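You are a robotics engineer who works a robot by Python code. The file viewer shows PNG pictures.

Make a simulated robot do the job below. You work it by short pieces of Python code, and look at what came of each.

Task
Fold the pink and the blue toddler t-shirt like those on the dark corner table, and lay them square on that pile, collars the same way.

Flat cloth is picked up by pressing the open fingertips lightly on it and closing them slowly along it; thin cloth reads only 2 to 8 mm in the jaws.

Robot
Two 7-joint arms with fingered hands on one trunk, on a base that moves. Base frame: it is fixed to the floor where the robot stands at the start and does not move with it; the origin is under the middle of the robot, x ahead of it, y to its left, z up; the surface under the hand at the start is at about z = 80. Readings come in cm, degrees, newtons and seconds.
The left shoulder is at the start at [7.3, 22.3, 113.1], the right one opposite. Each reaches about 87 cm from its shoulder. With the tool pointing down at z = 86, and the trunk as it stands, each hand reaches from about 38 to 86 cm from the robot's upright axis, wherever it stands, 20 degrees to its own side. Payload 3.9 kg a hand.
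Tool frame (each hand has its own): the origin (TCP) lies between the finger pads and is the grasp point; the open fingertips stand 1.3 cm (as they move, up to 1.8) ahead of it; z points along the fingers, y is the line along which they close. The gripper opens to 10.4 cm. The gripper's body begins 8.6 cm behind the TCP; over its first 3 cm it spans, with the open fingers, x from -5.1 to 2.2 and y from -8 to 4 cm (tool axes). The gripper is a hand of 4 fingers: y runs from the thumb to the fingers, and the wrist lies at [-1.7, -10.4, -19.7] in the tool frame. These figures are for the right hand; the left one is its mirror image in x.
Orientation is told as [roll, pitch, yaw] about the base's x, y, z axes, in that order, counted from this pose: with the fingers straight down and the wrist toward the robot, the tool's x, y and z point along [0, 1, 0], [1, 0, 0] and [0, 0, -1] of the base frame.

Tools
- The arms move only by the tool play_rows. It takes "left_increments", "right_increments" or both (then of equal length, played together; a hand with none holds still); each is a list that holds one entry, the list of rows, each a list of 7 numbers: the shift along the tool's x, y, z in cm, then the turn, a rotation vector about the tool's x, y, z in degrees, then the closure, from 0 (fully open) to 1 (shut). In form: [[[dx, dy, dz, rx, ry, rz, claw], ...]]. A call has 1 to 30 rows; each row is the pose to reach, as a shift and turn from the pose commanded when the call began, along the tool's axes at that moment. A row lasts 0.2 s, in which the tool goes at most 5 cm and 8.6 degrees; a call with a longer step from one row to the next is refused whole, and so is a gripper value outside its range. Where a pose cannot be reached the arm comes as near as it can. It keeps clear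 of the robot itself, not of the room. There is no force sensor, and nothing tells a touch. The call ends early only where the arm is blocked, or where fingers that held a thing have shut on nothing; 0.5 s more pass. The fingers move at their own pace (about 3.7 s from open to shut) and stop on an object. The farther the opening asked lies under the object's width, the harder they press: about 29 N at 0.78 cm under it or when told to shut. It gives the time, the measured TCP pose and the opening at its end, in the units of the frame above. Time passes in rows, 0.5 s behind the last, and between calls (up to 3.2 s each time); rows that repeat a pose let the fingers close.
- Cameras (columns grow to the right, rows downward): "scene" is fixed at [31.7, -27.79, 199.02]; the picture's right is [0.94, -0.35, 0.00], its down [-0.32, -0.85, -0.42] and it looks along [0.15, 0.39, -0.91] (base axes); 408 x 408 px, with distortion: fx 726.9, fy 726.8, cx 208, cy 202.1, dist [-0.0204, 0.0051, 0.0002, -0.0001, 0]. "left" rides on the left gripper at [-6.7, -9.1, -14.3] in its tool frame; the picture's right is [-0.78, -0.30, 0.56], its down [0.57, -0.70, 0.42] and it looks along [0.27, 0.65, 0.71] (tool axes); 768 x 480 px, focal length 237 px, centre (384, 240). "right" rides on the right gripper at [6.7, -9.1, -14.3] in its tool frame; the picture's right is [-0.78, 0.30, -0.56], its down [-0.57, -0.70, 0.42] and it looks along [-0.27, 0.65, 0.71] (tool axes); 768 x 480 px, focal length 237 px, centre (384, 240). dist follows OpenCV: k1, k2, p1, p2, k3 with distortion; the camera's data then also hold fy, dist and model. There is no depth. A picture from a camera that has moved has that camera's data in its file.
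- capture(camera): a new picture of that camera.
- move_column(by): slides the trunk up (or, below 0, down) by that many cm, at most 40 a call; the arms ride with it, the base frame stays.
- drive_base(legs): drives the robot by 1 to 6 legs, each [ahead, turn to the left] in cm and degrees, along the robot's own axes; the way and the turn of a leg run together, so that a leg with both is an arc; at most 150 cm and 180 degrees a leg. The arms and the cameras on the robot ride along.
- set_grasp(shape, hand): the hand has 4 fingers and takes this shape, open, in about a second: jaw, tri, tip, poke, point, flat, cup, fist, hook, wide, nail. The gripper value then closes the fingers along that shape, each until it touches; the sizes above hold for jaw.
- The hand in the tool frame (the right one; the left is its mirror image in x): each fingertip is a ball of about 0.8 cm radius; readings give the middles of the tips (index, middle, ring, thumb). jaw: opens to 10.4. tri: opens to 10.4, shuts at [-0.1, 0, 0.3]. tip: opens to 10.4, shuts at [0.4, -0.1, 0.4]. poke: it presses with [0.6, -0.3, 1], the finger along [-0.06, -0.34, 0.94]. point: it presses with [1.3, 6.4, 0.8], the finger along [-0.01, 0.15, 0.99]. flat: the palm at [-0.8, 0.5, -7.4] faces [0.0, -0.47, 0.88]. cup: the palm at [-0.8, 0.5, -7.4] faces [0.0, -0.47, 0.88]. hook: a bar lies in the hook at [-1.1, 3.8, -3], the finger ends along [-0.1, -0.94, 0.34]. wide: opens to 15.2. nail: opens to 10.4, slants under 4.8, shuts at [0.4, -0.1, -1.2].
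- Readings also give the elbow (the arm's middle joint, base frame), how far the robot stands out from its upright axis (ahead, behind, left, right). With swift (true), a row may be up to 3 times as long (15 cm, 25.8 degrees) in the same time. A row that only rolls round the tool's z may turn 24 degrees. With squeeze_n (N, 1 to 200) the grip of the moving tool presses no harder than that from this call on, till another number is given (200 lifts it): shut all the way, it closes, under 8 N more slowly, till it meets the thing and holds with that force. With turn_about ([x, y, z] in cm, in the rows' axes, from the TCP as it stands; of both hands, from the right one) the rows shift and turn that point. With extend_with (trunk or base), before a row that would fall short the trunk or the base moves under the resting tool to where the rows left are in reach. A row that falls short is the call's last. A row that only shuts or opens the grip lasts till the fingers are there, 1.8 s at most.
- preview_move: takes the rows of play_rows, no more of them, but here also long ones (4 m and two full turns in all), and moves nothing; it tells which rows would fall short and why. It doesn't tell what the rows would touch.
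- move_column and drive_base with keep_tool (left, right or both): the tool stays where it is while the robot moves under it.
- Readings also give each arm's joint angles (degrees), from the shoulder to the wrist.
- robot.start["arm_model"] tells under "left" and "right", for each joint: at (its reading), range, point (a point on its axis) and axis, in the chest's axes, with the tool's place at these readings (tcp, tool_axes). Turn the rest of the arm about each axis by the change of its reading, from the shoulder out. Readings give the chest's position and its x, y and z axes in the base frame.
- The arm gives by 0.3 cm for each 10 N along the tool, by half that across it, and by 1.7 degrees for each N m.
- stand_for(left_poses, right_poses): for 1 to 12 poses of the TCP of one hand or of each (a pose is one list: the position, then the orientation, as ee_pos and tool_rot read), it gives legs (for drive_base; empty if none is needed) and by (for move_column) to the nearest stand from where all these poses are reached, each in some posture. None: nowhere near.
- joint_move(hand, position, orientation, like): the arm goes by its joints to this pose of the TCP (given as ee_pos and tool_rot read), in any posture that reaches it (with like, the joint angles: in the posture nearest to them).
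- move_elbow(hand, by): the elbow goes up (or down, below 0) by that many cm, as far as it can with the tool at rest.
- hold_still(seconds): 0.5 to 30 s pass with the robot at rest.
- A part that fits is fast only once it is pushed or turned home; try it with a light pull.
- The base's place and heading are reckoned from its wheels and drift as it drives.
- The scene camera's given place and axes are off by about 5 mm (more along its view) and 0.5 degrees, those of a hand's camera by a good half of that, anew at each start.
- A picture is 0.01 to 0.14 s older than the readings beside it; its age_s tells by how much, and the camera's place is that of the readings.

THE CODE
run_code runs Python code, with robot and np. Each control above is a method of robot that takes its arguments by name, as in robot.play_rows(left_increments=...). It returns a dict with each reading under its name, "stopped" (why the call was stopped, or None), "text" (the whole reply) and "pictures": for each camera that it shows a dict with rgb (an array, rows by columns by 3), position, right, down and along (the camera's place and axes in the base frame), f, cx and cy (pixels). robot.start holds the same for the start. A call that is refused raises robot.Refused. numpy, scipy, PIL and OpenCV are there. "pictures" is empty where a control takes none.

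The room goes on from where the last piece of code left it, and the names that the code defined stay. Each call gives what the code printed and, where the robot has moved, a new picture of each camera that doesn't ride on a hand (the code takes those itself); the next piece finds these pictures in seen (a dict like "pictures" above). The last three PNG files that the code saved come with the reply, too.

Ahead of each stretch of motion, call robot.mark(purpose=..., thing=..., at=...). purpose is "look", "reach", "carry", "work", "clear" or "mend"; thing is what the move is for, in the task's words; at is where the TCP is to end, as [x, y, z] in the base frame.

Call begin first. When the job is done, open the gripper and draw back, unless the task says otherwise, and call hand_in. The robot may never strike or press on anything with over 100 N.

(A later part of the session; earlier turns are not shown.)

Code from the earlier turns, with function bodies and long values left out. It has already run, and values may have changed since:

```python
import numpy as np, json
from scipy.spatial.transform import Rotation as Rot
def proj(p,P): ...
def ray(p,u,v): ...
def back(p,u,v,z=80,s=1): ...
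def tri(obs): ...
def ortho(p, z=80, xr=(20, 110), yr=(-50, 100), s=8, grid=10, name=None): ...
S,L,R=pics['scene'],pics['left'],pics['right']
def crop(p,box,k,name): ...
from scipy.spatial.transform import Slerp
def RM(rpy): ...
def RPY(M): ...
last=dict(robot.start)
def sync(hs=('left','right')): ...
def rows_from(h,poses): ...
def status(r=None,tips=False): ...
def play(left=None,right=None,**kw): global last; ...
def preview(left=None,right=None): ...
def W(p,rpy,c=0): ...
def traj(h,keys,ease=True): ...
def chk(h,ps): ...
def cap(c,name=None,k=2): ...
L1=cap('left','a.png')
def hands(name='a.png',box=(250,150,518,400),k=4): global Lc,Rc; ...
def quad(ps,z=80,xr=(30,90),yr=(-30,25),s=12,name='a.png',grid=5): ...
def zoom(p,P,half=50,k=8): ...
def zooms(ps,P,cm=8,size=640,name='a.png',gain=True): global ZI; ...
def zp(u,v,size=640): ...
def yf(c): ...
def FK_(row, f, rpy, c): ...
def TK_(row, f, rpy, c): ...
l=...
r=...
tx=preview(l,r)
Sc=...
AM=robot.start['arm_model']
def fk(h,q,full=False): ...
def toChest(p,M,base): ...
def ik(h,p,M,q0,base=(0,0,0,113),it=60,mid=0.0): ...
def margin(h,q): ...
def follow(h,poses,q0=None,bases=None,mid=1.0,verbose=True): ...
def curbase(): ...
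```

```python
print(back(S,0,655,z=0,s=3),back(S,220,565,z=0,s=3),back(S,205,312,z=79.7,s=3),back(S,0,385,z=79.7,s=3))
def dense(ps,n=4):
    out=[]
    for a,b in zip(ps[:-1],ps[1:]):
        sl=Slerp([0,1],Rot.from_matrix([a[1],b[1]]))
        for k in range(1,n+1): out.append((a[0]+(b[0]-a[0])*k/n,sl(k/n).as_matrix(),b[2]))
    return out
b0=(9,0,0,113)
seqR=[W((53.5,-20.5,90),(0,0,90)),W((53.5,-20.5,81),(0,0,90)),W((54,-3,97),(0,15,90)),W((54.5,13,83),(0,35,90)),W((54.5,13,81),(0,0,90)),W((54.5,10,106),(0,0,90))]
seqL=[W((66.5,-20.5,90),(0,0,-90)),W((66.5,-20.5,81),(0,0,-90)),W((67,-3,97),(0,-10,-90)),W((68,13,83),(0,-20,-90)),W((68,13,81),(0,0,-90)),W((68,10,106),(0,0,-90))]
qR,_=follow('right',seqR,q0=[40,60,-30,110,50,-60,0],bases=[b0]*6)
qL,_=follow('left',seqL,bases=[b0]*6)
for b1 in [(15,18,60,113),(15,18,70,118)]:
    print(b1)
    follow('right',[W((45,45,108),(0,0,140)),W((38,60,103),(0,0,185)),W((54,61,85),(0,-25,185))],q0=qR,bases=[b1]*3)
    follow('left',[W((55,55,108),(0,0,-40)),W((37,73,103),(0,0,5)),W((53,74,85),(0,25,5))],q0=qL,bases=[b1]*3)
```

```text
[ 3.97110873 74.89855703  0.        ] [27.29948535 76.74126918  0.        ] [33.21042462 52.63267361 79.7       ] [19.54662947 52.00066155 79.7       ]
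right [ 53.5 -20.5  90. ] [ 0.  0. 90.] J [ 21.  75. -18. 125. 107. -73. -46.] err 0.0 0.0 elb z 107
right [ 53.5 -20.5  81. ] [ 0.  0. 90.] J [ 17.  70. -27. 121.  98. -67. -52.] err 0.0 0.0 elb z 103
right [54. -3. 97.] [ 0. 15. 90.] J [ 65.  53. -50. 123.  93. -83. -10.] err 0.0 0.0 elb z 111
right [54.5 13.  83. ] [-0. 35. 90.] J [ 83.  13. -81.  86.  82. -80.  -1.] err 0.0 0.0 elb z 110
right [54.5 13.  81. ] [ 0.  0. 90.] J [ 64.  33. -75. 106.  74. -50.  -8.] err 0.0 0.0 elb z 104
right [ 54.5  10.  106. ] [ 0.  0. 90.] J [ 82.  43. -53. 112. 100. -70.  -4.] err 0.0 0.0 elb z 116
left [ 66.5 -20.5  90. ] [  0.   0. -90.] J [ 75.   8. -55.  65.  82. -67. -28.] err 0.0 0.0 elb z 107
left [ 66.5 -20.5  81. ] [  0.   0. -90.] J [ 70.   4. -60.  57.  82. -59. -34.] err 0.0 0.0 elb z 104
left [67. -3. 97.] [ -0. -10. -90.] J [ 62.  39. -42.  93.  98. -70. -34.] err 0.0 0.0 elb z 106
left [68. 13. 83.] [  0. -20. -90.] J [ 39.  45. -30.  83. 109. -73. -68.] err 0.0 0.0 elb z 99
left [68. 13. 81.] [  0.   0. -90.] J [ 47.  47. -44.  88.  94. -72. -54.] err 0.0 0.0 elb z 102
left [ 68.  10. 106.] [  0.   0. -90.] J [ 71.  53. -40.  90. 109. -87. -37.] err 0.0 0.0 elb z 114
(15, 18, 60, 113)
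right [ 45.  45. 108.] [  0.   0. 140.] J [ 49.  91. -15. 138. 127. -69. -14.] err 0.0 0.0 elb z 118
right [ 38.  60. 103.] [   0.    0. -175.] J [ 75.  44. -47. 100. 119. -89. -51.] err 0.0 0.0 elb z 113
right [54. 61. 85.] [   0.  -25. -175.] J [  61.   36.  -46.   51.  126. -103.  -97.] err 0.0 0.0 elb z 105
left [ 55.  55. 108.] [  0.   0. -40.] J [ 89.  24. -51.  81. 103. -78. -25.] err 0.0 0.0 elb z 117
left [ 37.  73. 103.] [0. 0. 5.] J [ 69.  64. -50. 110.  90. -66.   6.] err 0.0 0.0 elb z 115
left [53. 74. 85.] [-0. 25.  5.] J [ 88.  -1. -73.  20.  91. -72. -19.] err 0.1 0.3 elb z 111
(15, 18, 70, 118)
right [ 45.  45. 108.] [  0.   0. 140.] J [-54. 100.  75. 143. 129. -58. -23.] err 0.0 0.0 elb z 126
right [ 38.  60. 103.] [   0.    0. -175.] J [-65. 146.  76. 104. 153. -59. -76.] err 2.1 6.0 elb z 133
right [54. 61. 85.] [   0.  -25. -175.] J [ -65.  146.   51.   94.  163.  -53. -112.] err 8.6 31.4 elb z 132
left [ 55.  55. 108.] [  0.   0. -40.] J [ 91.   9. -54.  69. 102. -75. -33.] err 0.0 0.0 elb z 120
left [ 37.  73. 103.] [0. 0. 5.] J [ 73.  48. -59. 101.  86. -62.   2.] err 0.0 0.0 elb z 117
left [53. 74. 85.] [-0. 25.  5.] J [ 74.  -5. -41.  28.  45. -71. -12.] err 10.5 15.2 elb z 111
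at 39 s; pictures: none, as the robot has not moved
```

```python
o=(-4,15,10)
l=traj('left',[FK_(5,(62,6,87),o,0.7),FK_(8,(66.3,6.3,84),o,0.7),FK_(11,(66.2,6.3,81.7),o,0.7),FK_(16,(62,5.3,81.6),o,0.7),FK_(22,(57,4.0,81.7),o,0.7),FK_(27,(55,1,88),(0,8,-10),0.7)])
robot.mark(purpose='mend',thing='pink t-shirt, smooth the curled cuff',at=list(l[21][0]))
print(chk('left',l)); tx=preview(l); print(tx)
if 'every row' in tx:
    play(l); status()
    hands('b.png'); Sc=cap('scene','c.png',3); zooms([Lc,Rc,Sc],(61,6,81),cm=10)
```

```text
(np.float64(2.72), np.float64(6.6))
every row is in reach
left fingertips at the last pose, as now bent (base frame): [[54.7, 0.1, 88.0], [55.1, 2.1, 88.0], [55.5, 4.1, 88.4], [50.3, 1.8, 88.8]]
left pos [52.65, 1.37, 88.77] cmd [52.73  1.4  88.73] rot [-0.1, 7.9, -10.0] gap 3.08 c 0.7 J [41.9, 29.8, -47.0, 116.6, 30.1, -97.6, 56.9]
right pos [59.04, -20.8, 88.41] cmd [ 58.87 -20.69  88.1 ] rot [0.6, 6.0, 18.1] gap 2.75 c 0.72 J [62.0, 74.9, -64.4, 94.9, -99.0, 53.2, -161.4]
t 44.6 stopped None chest [0.01, -0.04, 113.08] base [0.17, 0.11, -0.2]
at 45 s; pictures: scene, b.png, c.png, a.png
```

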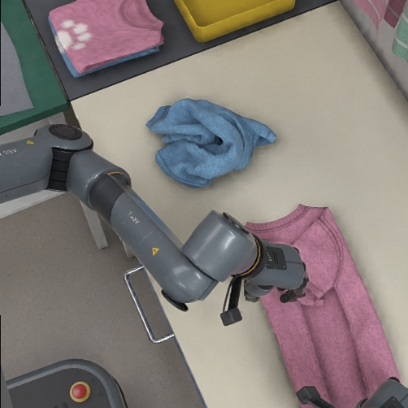

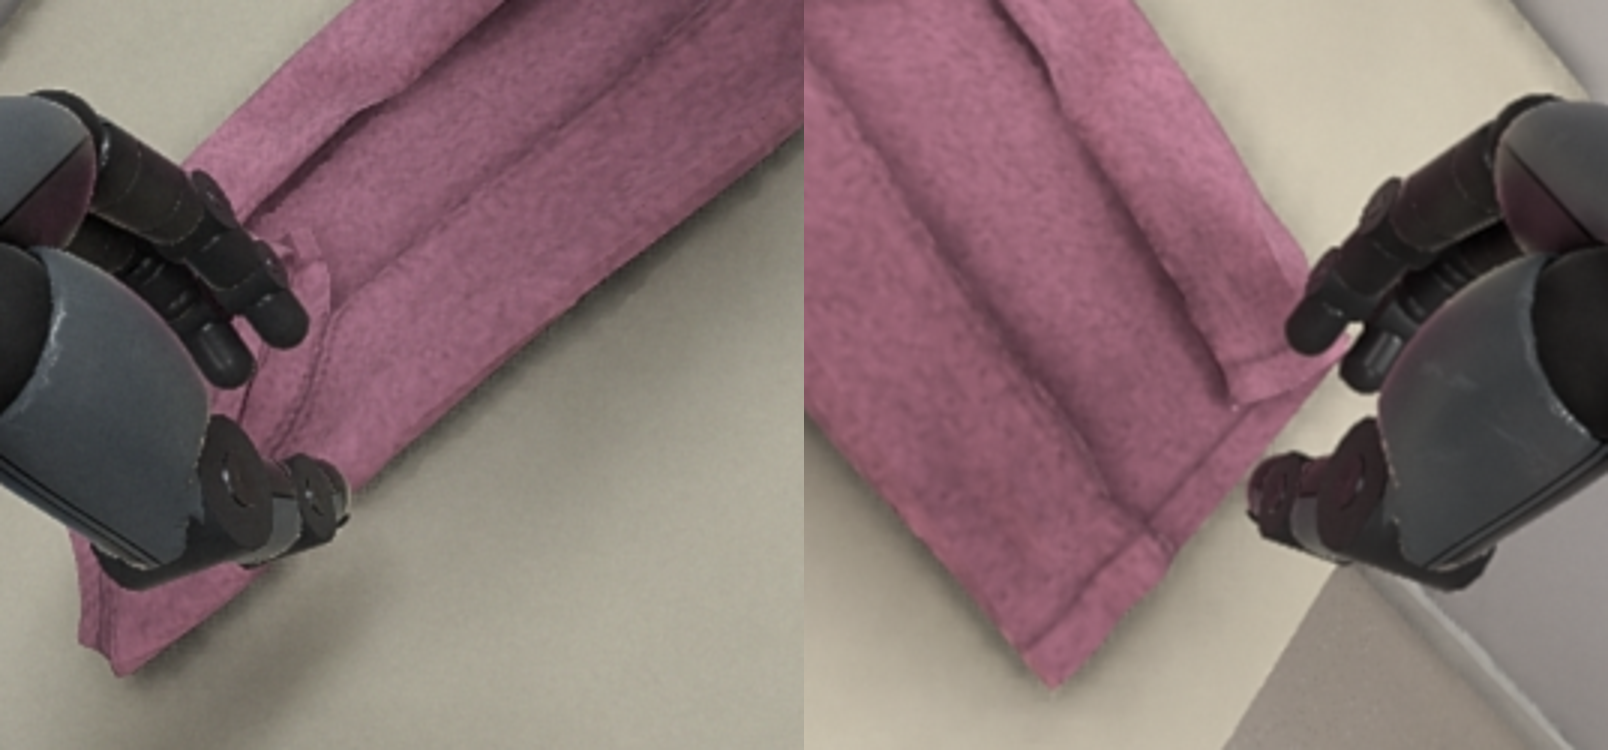

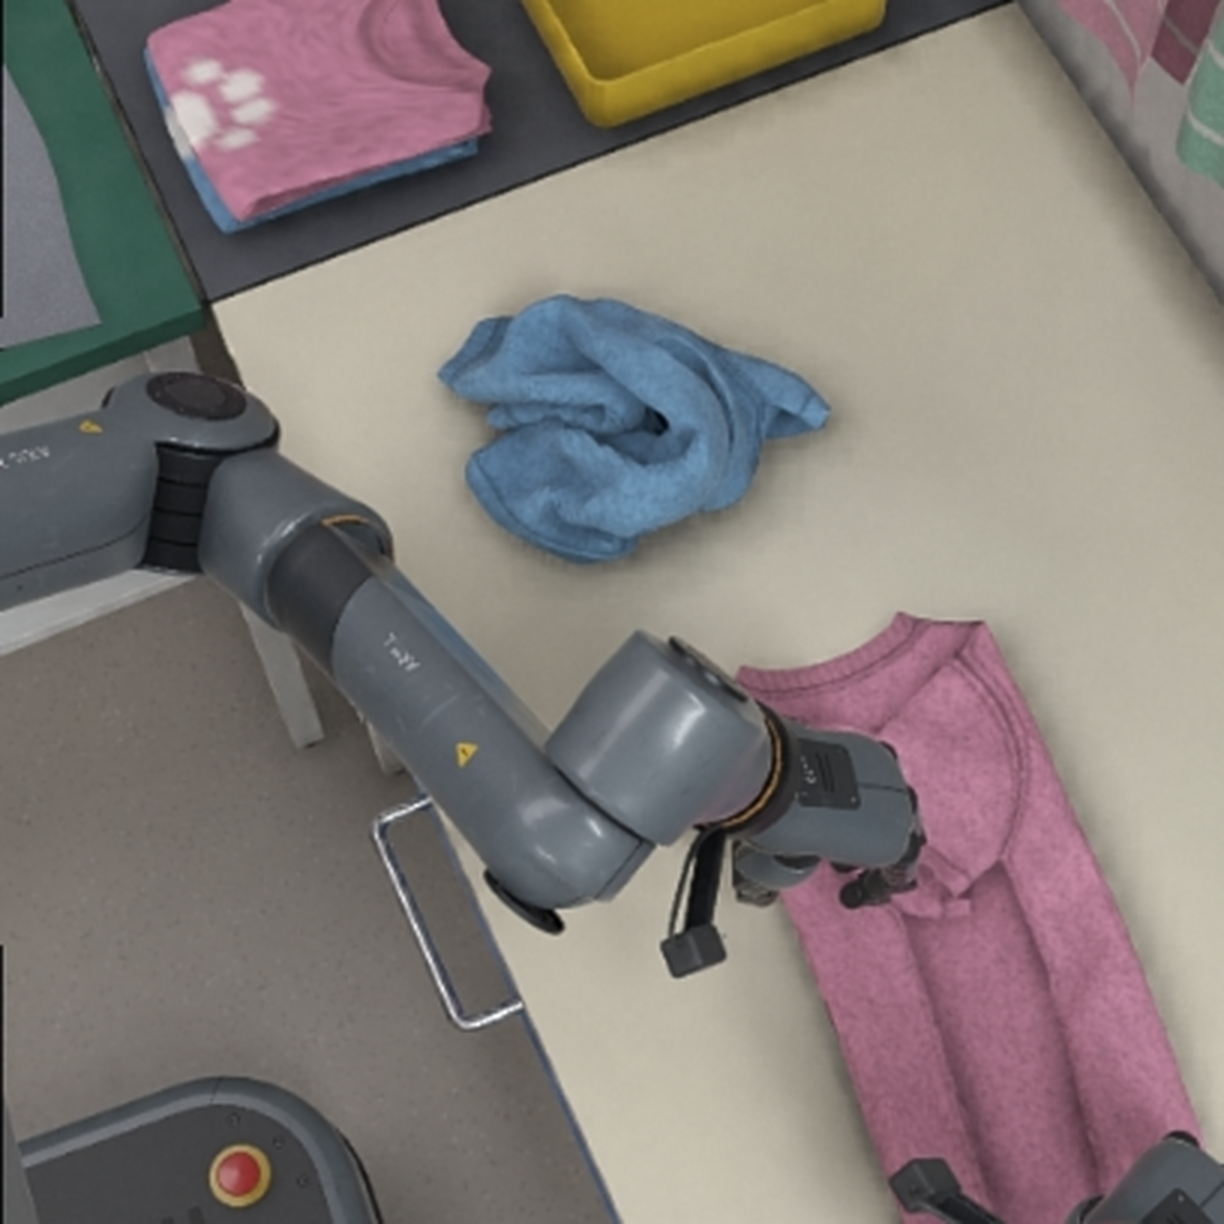

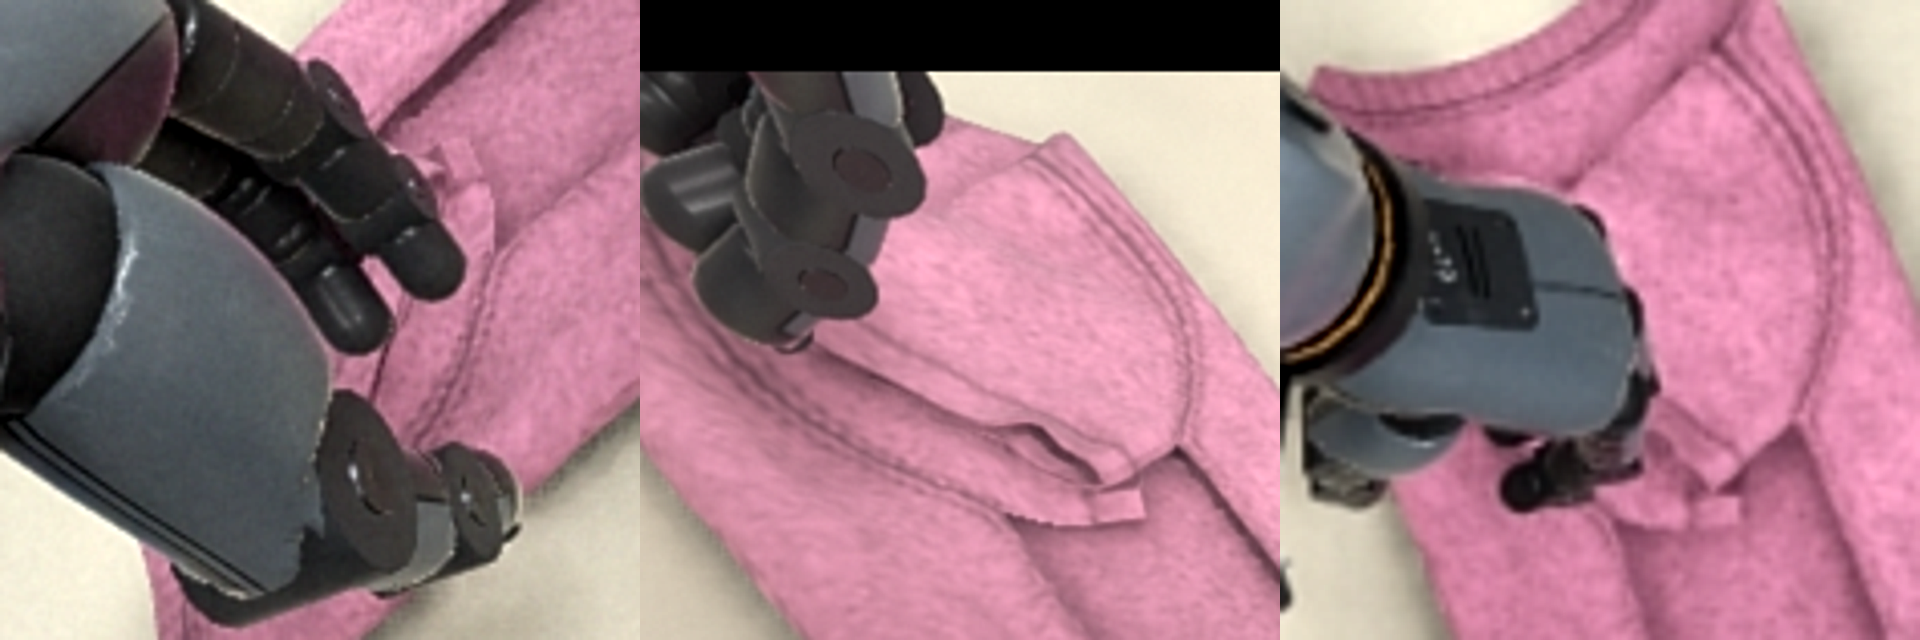

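```python
robot.mark(purpose='reach',thing='pink t-shirt, hem corners',at=[53.5,-20.5,81])
r=traj('right',[(5,(56,-22,96),(0,5,18),0.72)])
play(right=r)
q,ep,er=ik('right',(46,-22,95),RM((0,0,90)),[21,75,-18,125,107,-73,-46],curbase(),mid=1); print(q,ep,er)
q0=np.array(last['right_joint angles'])
for s in np.linspace(0,1,7):
    P,M=fk('right',q0+(q-q0)*s); print(np.round(P+[0,0,113]),np.round(M[:,2],2))
try:
    last=robot.joint_move(hand='right',position=[46,-22,95],orientation=[0,0,90],like=[float(v) for v in q]); sync(['right']); status()
except robot.Refused as e: print('refused',e)
```

```text
[ 26.62663582  76.74254616 -14.56438446 121.40209202 113.42711448
 -78.79554701 -45.7963763 ] 1.335964350123716e-06 3.2649643194964824e-06
[ 56. -22.  96.] [-0.1  -0.02 -0.99]
[ 56.  -8. 110.] [-0.13  0.81 -0.58]
[ 60.  -9. 125.] [0.11 0.95 0.28]
[ 68. -20. 128.] [0.62 0.41 0.67]
[ 71. -29. 117.] [ 0.97 -0.15  0.18]
[ 63. -28. 101.] [ 0.73 -0.22 -0.65]
[ 46. -22.  95.] [-0.  0. -1.]
left pos [52.69, 1.39, 88.73] cmd [52.73  1.4  88.73] rot [-0.2, 7.9, -9.9] gap 3.08 c 0.7 J [41.8, 29.8, -46.9, 116.5, 30.1, -97.5, 56.9]
right pos [45.95, -22.0, 95.05] cmd [ 45.95 -22.    95.05] rot [0.0, -0.1, 90.1] gap 2.75 c 0.72 J [25.9, 75.9, -13.5, 121.5, 112.9, -79.6, -45.6]
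t 51.1 stopped None chest [0.02, -0.04, 113.12] base [0.17, 0.11, -0.2]
at 51 s; pictures: scene
```

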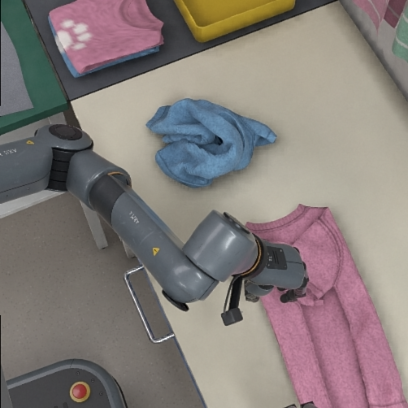

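```python
def drive(legs,**kw):
    global last
    last=robot.drive_base(legs=legs,**kw); sync(); status()
    if last['stopped']: print(last['text'])
drive([[9,0]])
l=traj('left',[(5,(65,-6,91),(0,4,-38),0.68),(14,(66,-19.5,86),(0,0,-90),0.66)])
r=traj('right',[(14,(54.5,-20,86),(0,0,90),0.66)])
print(chk('left',l),chk('right',r)); tx=preview(l,r); print(tx)
if 'every row' in tx:
    play(l,r); status()
    Lc=cap('left','b.png'); Rc=cap('right','c.png'); Sc=cap('scene'); quad([Lc,Rc,Sc])
```

```text
left pos [61.56, 1.33, 88.8] cmd [61.56  1.33 88.8 ] rot [0.0, 7.9, -10.0] gap 3.08 c 0.7 J [41.9, 29.7, -47.0, 116.4, 30.2, -97.7, 56.9]
right pos [54.82, -22.05, 95.08] cmd [ 54.82 -22.05  95.08] rot [-0.1, 0.0, 90.0] gap 2.75 c 0.72 J [26.0, 75.9, -13.6, 121.5, 112.8, -79.5, -45.6]
t 52.8 stopped None chest [8.85, -0.03, 113.12] base [8.91, -0.17, 0.1]
(np.float64(2.19), np.float64(7.66)) (np.float64(0.99), np.float64(0.01))
every row is in reach
left fingertips at the last pose, as now bent (base frame): [[65.2, -21.8, 85.5], [67.2, -21.8, 85.5], [69.2, -21.8, 85.9], [66.1, -17.1, 85.6]]
right fingertips at the last pose, as now bent (base frame): [[53.7, -17.8, 85.6], [55.7, -17.8, 85.5], [57.7, -17.8, 85.9], [54.6, -22.3, 85.6]]
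left pos [66.13, -19.5, 85.98] cmd [ 66.  -19.5  86. ] rot [-0.4, 0.0, -90.0] gap 3.53 c 0.66 J [66.3, 5.3, -49.8, 65.5, 73.5, -68.5, -30.7]
right pos [54.57, -20.05, 85.94] cmd [ 54.5 -20.   86. ] rot [0.0, 0.0, 90.0] gap 3.48 c 0.66 J [21.3, 70.1, -22.9, 122.0, 101.1, -72.1, -48.2]
t 56.1 stopped None chest [8.96, -0.05, 113.12] base [8.91, -0.17, 0.1]
at 56 s; pictures: scene, b.png, c.png, a.png
```

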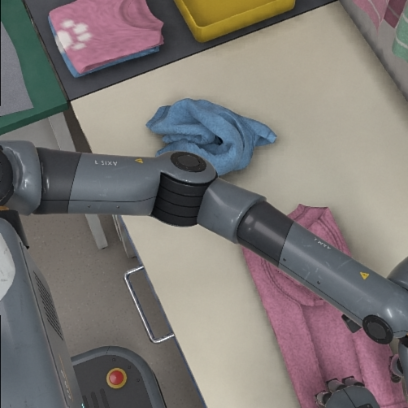

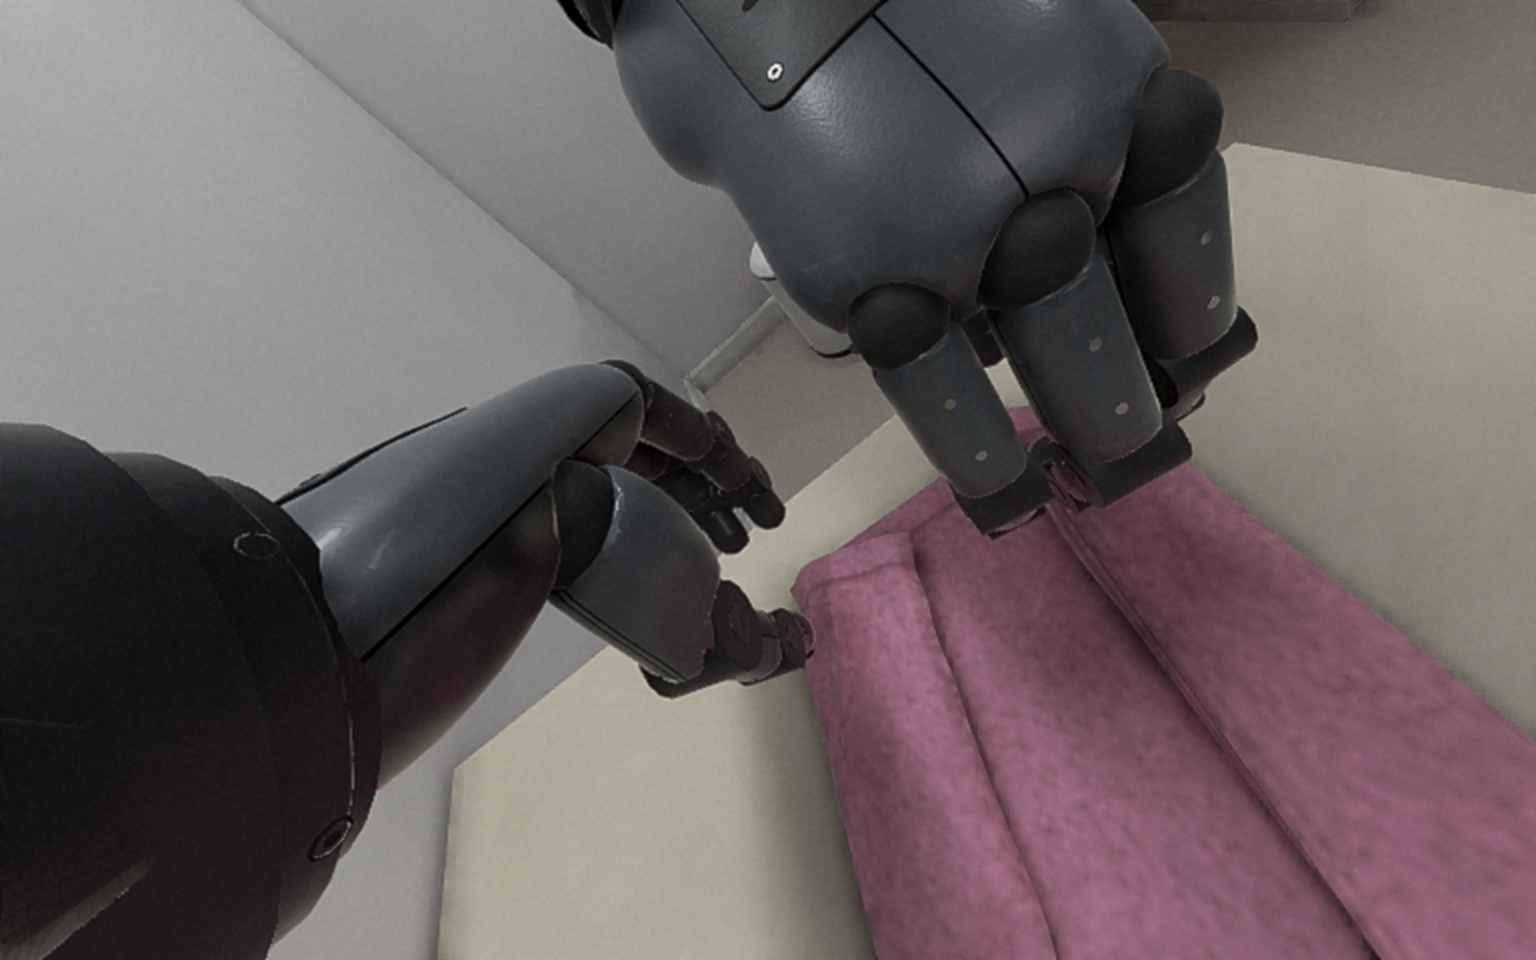

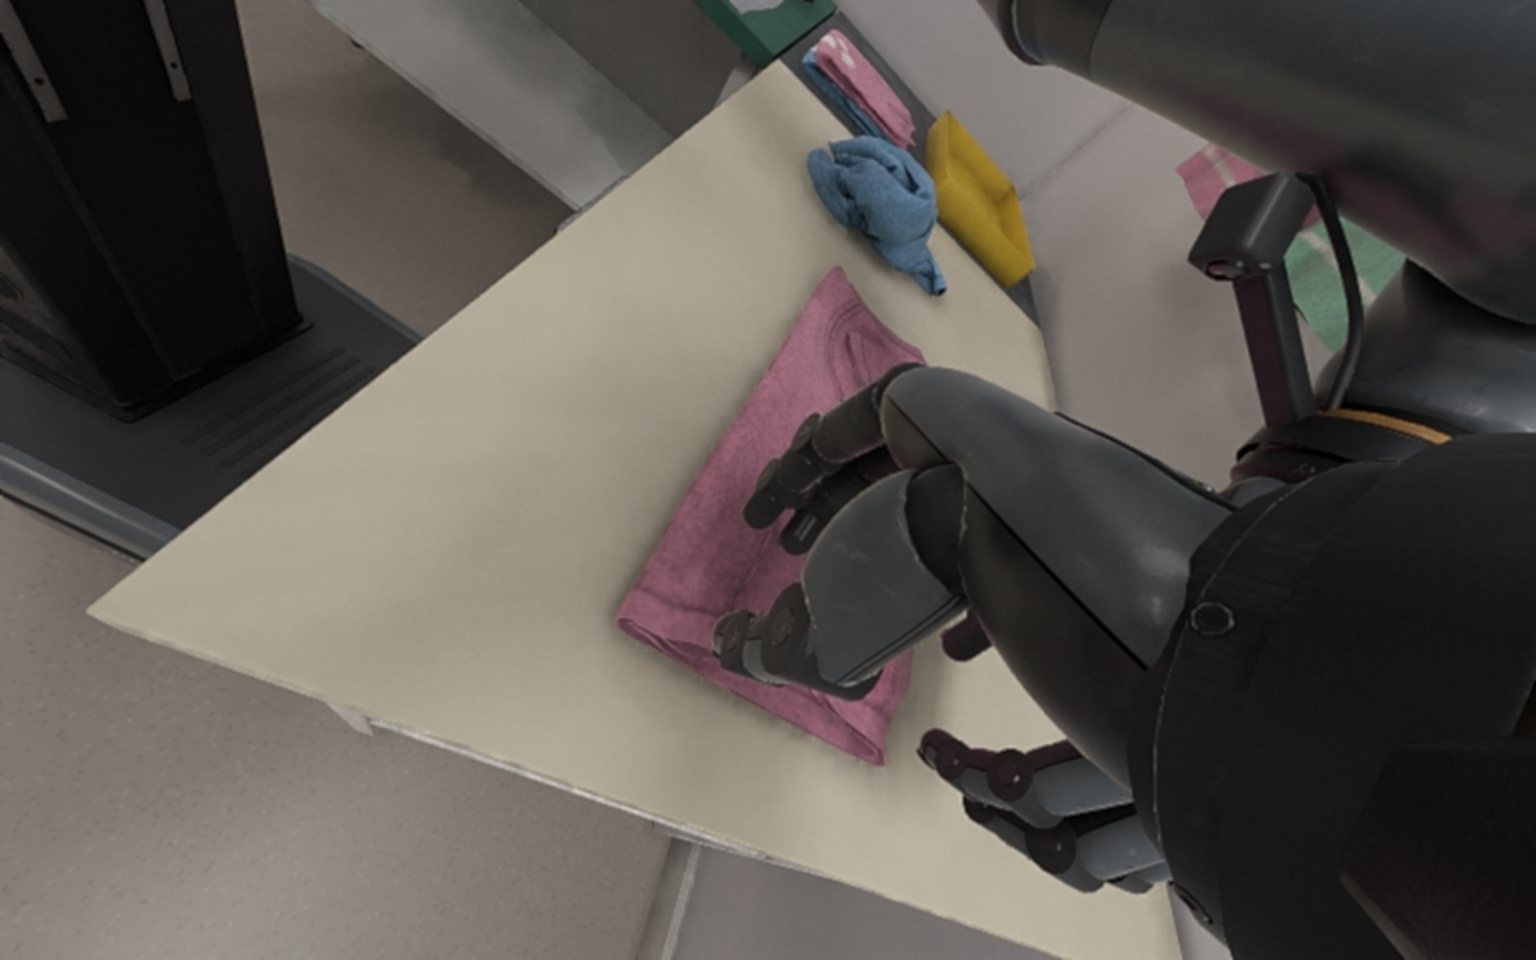

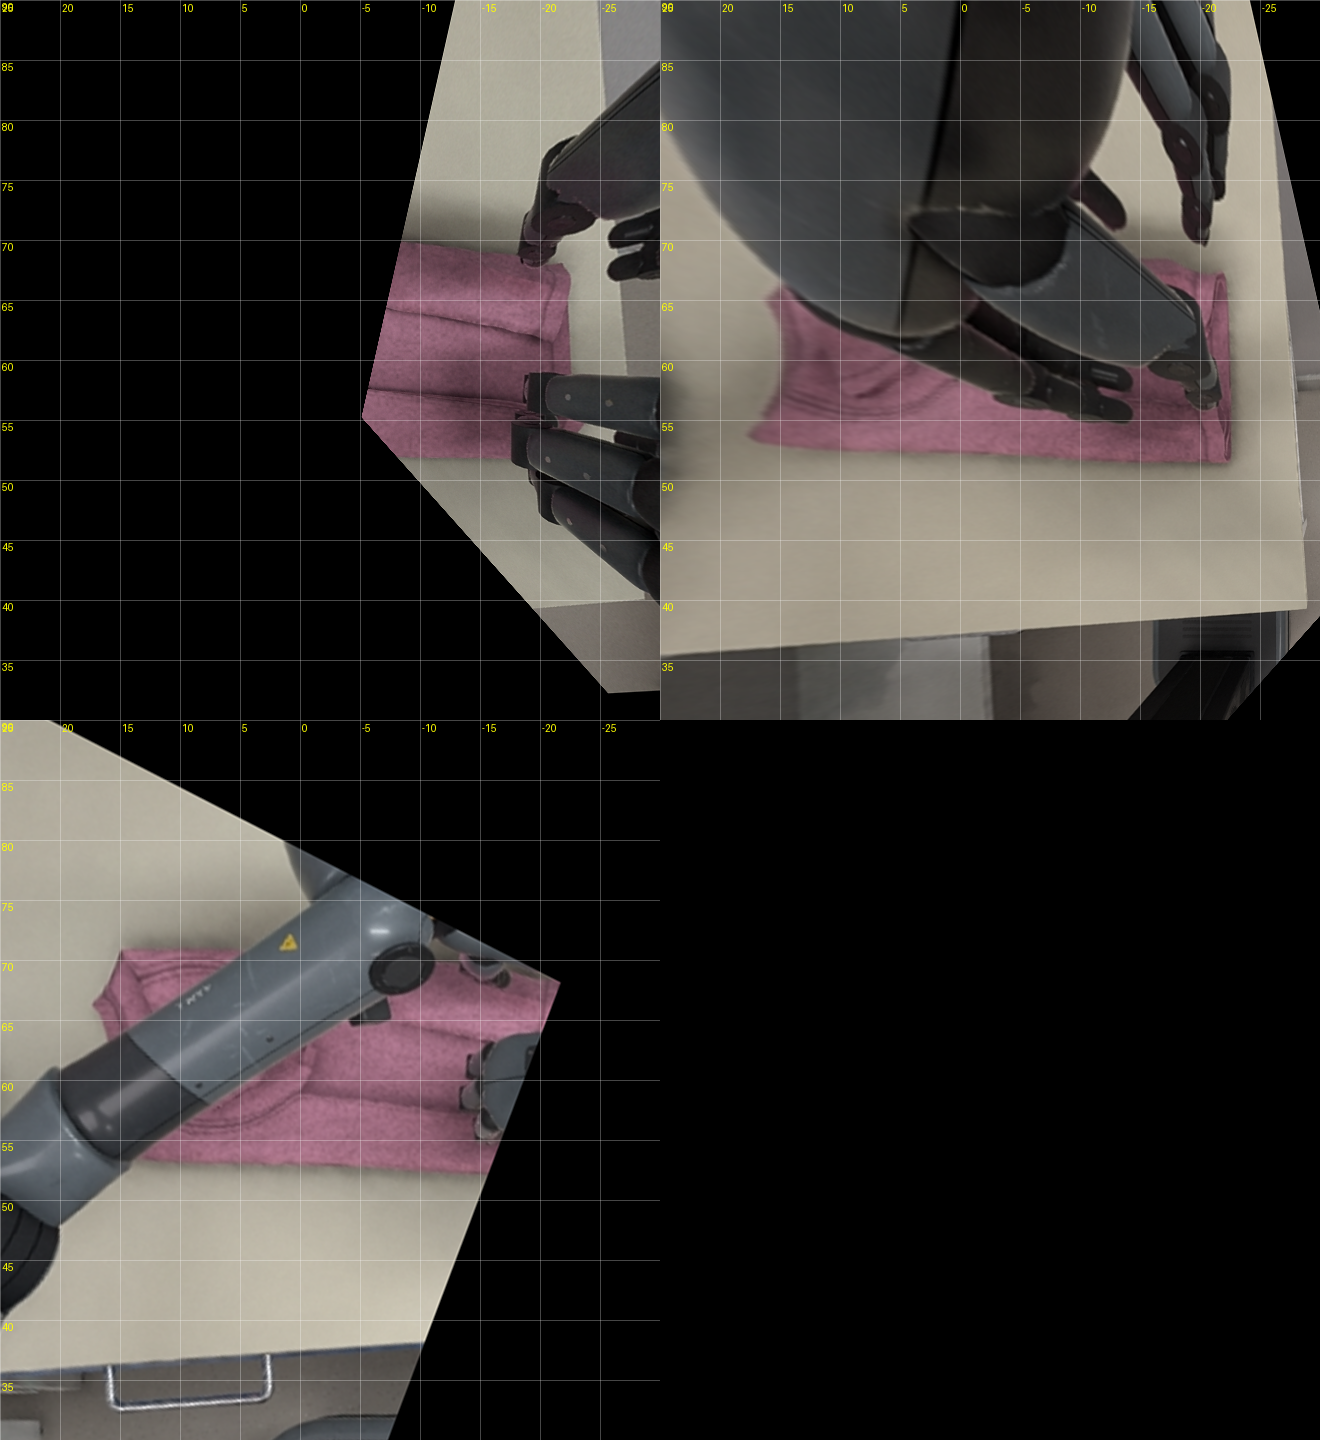

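```python
l=traj('left',[(4,(65.3,-20.1,82),(0,0,-90),0.68),(7,(65.3,-20.1,80.9),(0,0,-90),0.68)])
r=traj('right',[(4,(53.7,-20.1,82),(0,0,90),0.68),(7,(53.7,-20.1,80.9),(0,0,90),0.68)])
play(l,r); status()
dl=last['left_ee_pos'][2]-80.9; dr=last['right_ee_pos'][2]-80.9
print(dl,dr)
zl=80.9 if dl>0.15 else 80.7; zr=80.9 if dr>0.15 else 80.7
robot.mark(purpose='work',thing='pink t-shirt, fold hem up to collar',at=[54.5,12,83])
l=traj('left',[(1,(65.3,-20.1,zl),(0,0,-90),0.70),(9,(65.3,-19.1,zl),(0,0,-90),1.0),(12,(65.3,-19.1,zl),(0,0,-90),1.0),(17,(65.3,-18.3,85),(0,-3,-90),1.0)])
r=traj('right',[(1,(53.7,-20.1,zr),(0,0,90),0.70),(9,(53.7,-19.1,zr),(0,0,90),1.0),(12,(53.7,-19.1,zr),(0,0,90),1.0),(17,(53.7,-18.3,85),(0,3,90),1.0)])
play(l,r); status(tips=True)
Lc=cap('left','b.png'); Rc=cap('right','c.png'); Sc=cap('scene'); quad([Lc,Rc,Sc])
```

```text
left pos [65.34, -20.14, 81.13] cmd [ 65.3 -20.1  80.9] rot [-0.1, 0.0, -89.9] gap 3.44 c 0.68 J [63.1, 2.7, -52.4, 61.9, 71.5, -64.1, -33.2]
right pos [53.8, -19.96, 81.18] cmd [ 53.7 -20.1  80.9] rot [-0.3, -0.4, 90.0] gap 3.36 c 0.68 J [17.6, 67.8, -26.4, 120.6, 96.5, -68.3, -51.6]
t 58.0 stopped None chest [8.84, -0.01, 113.13] base [8.91, -0.17, 0.1]
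0.22999999999998977 0.28000000000000114
left pos [65.38, -18.23, 84.93] cmd [ 65.3 -18.3  85. ] rot [-0.3, -2.7, -89.8] gap 0.32 c 1.0 J [61.9, 9.0, -50.1, 71.9, 73.4, -66.4, -30.3]
   tips [[-0.81, 1.13, 0.4], [1.15, 1.13, 0.43], [2.95, 0.36, 0.06], [0.05, -0.26, -0.01]] elbow [43.6, 19.31, 101.1]
right pos [53.75, -18.3, 84.95] cmd [ 53.7 -18.3  85. ] rot [0.1, 2.8, 90.0] gap 0.57 c 1.0 J [22.7, 68.4, -26.5, 124.8, 95.4, -72.0, -43.1]
   tips [[0.85, 1.03, 0.4], [-1.16, 1.09, 0.41], [-2.96, 0.51, 0.09], [-0.03, -0.49, -0.01]] elbow [26.6, -48.0, 103.8]
t 62.1 stopped None chest [8.97, -0.04, 113.13] base [8.91, -0.17, 0.1]
at 62 s; pictures: scene, b.png, c.png, a.png
```

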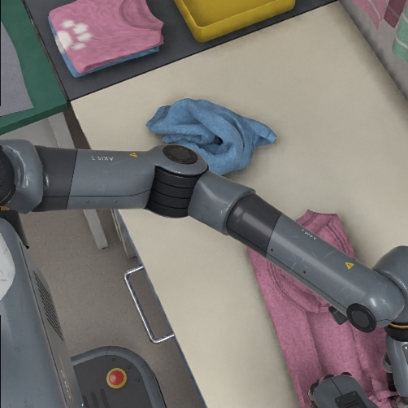

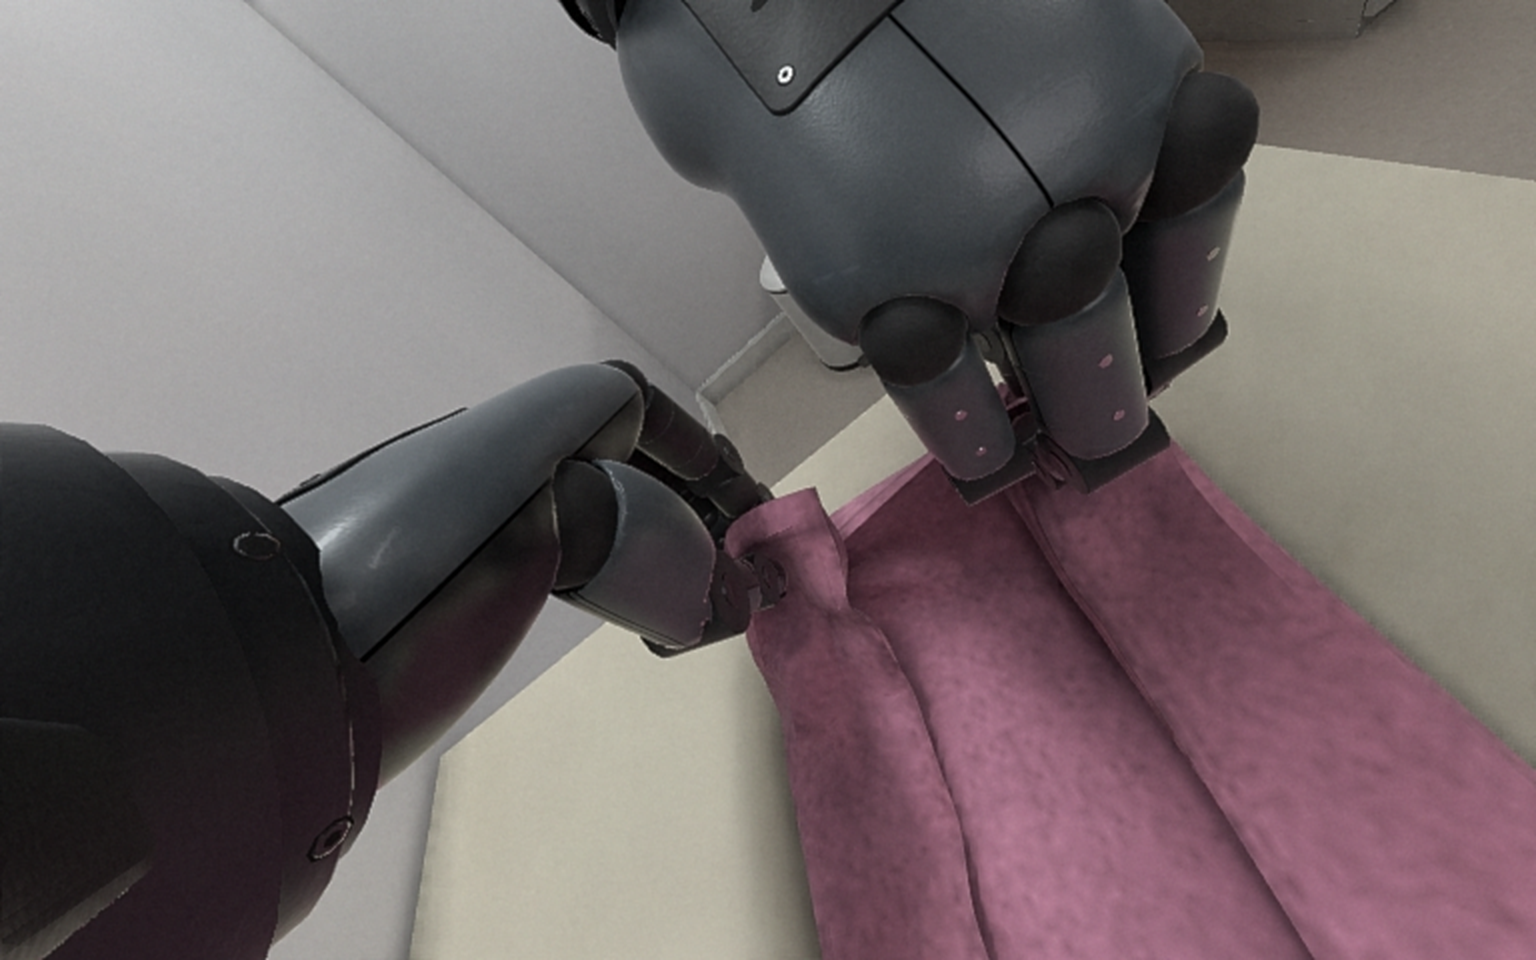

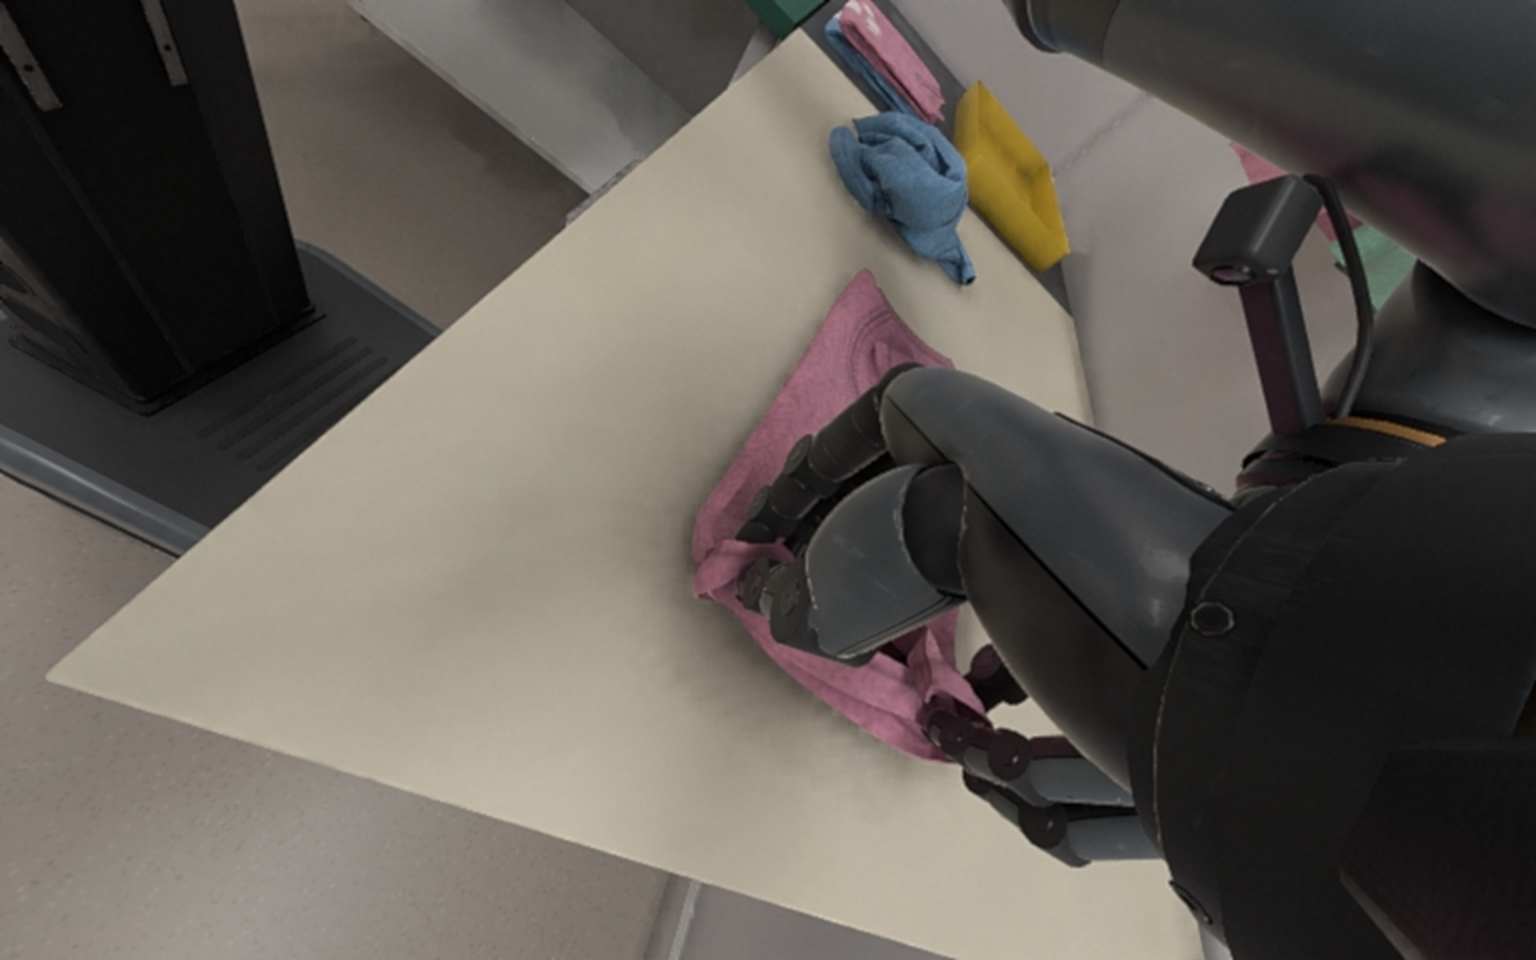

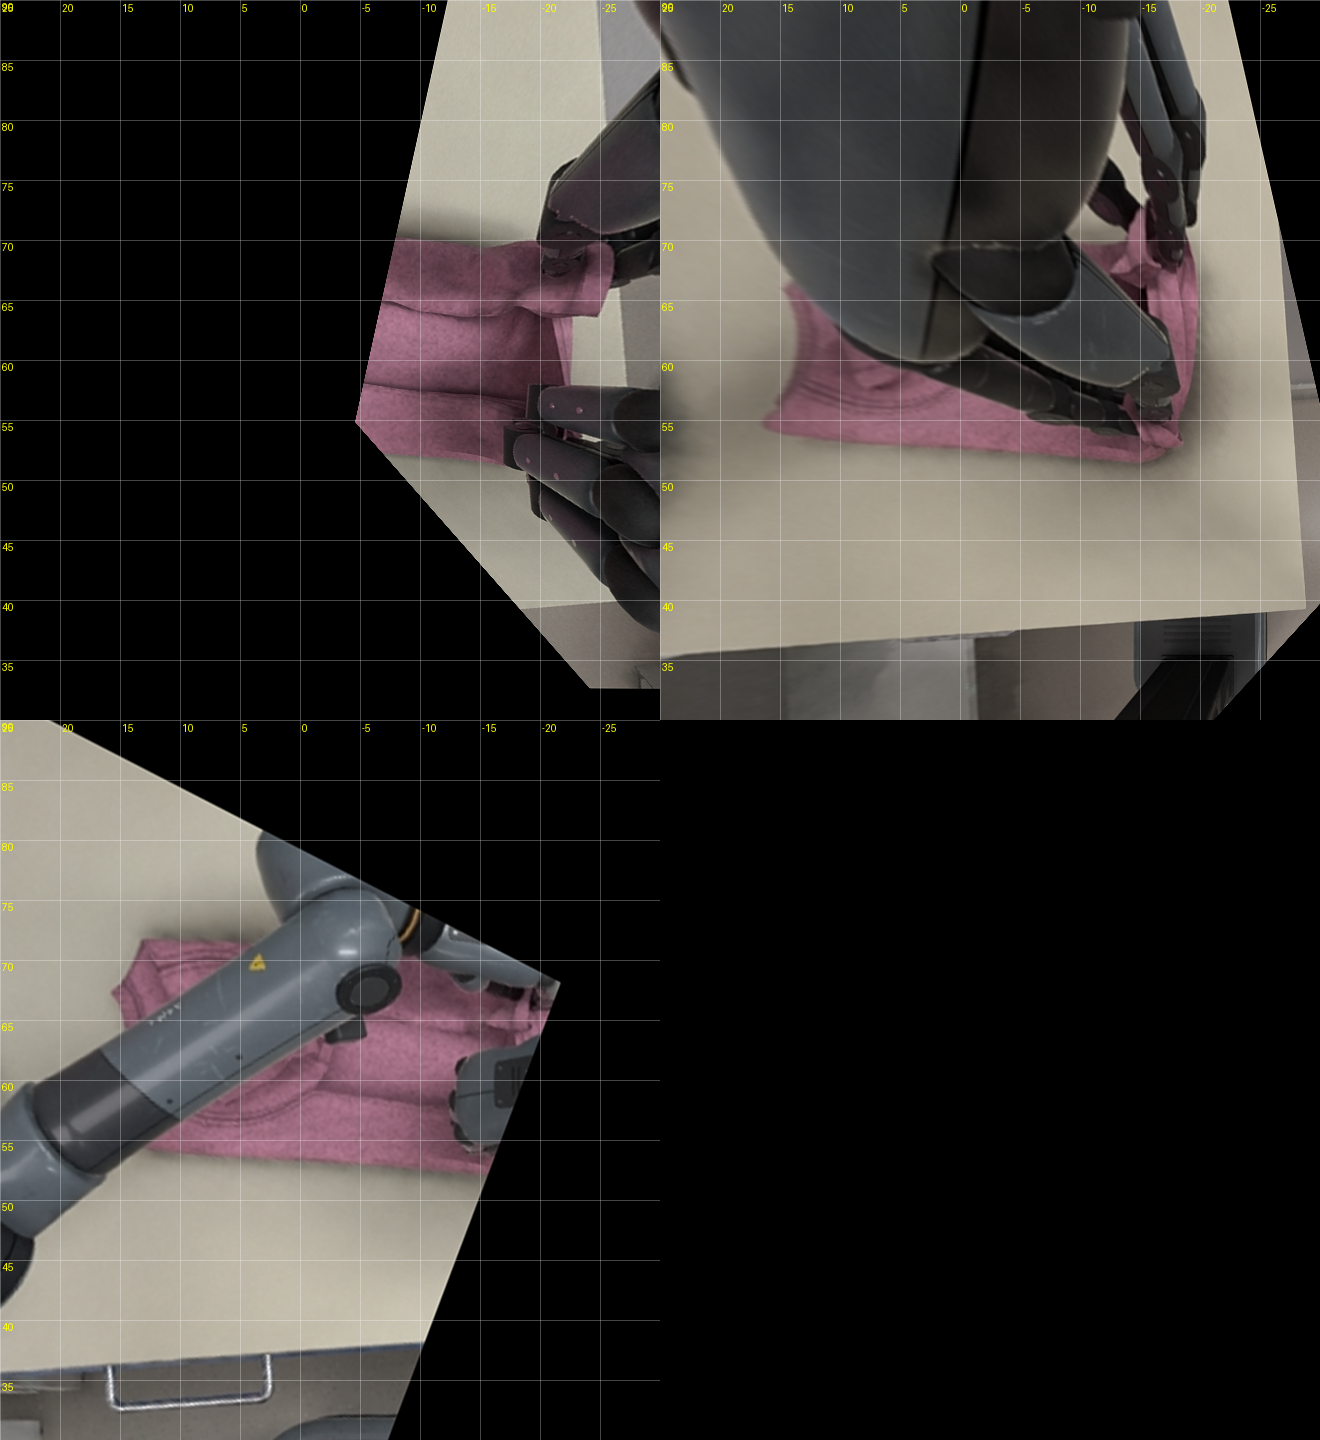

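```python
def two(row,cx,y,z,t,dy=0.0,c=1,yw=0):
    return (row,(cx+5.8,y-dy,z),(0,-t,-90+yw),c),(row,(cx-5.8,y+dy,z),(0,t,90+yw),c)
ks=[two(5,60.2,-12,91,8,0.1),two(10,61,-4.5,94.7,13,0.2,yw=-2),two(15,61.7,4,92.3,19,0.3,yw=-3),two(19,62.1,9.5,87,23,0.4,yw=-4),two(23,62.2,11.3,83.4,25,0.4,yw=-4)]
l=traj('left',[k[0] for k in ks]); r=traj('right',[k[1] for k in ks])
print(chk('left',l),chk('right',r)); tx=preview(l,r); print(tx)
if 'every row' in tx:
    play(l,r); status(tips=True)
    Lc=cap('left','b.png'); Rc=cap('right','c.png'); Sc=cap('scene'); quad([Lc,Rc,Sc],z=80.5)
```

```text
(np.float64(2.28), np.float64(1.32)) (np.float64(2.31), np.float64(1.32))
every row is in reach
left fingertips at the last pose, as now bent (base frame): [[67.2, 9.8, 83.4], [69.1, 9.6, 83.4], [71.0, 10.3, 83.4], [68.2, 11.2, 83.2]]
right fingertips at the last pose, as now bent (base frame): [[55.7, 12.5, 82.6], [57.6, 12.4, 82.5], [59.5, 11.9, 83.1], [56.4, 11.2, 83.6]]
left pos [68.03, 10.93, 83.3] cmd [68.  10.9 83.4] rot [-0.2, -24.9, -94.0] gap 0.13 c 1.0 J [37.5, 34.5, -19.8, 77.2, 102.7, -82.7, -70.9]
   tips [[-0.8, 1.12, 0.45], [1.09, 1.08, 0.5], [3.07, 0.27, 0.07], [0.05, -0.26, -0.01]] elbow [36.4, 35.5, 96.3]
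right pos [56.47, 11.73, 83.34] cmd [56.4 11.7 83.4] rot [-0.2, 24.7, 86.0] gap 0.53 c 1.0 J [66.8, 17.0, -66.7, 91.8, 68.4, -82.9, -3.4]
   tips [[0.79, 0.94, 0.3], [-1.16, 1.09, 0.41], [-2.96, 0.51, 0.09], [-0.03, -0.49, -0.01]] elbow [44.91, -22.3, 103.71]
t 67.5 stopped None chest [8.98, -0.05, 113.2] base [8.91, -0.17, 0.1]
at 69 s; pictures: scene, b.png, c.png, a.png
```

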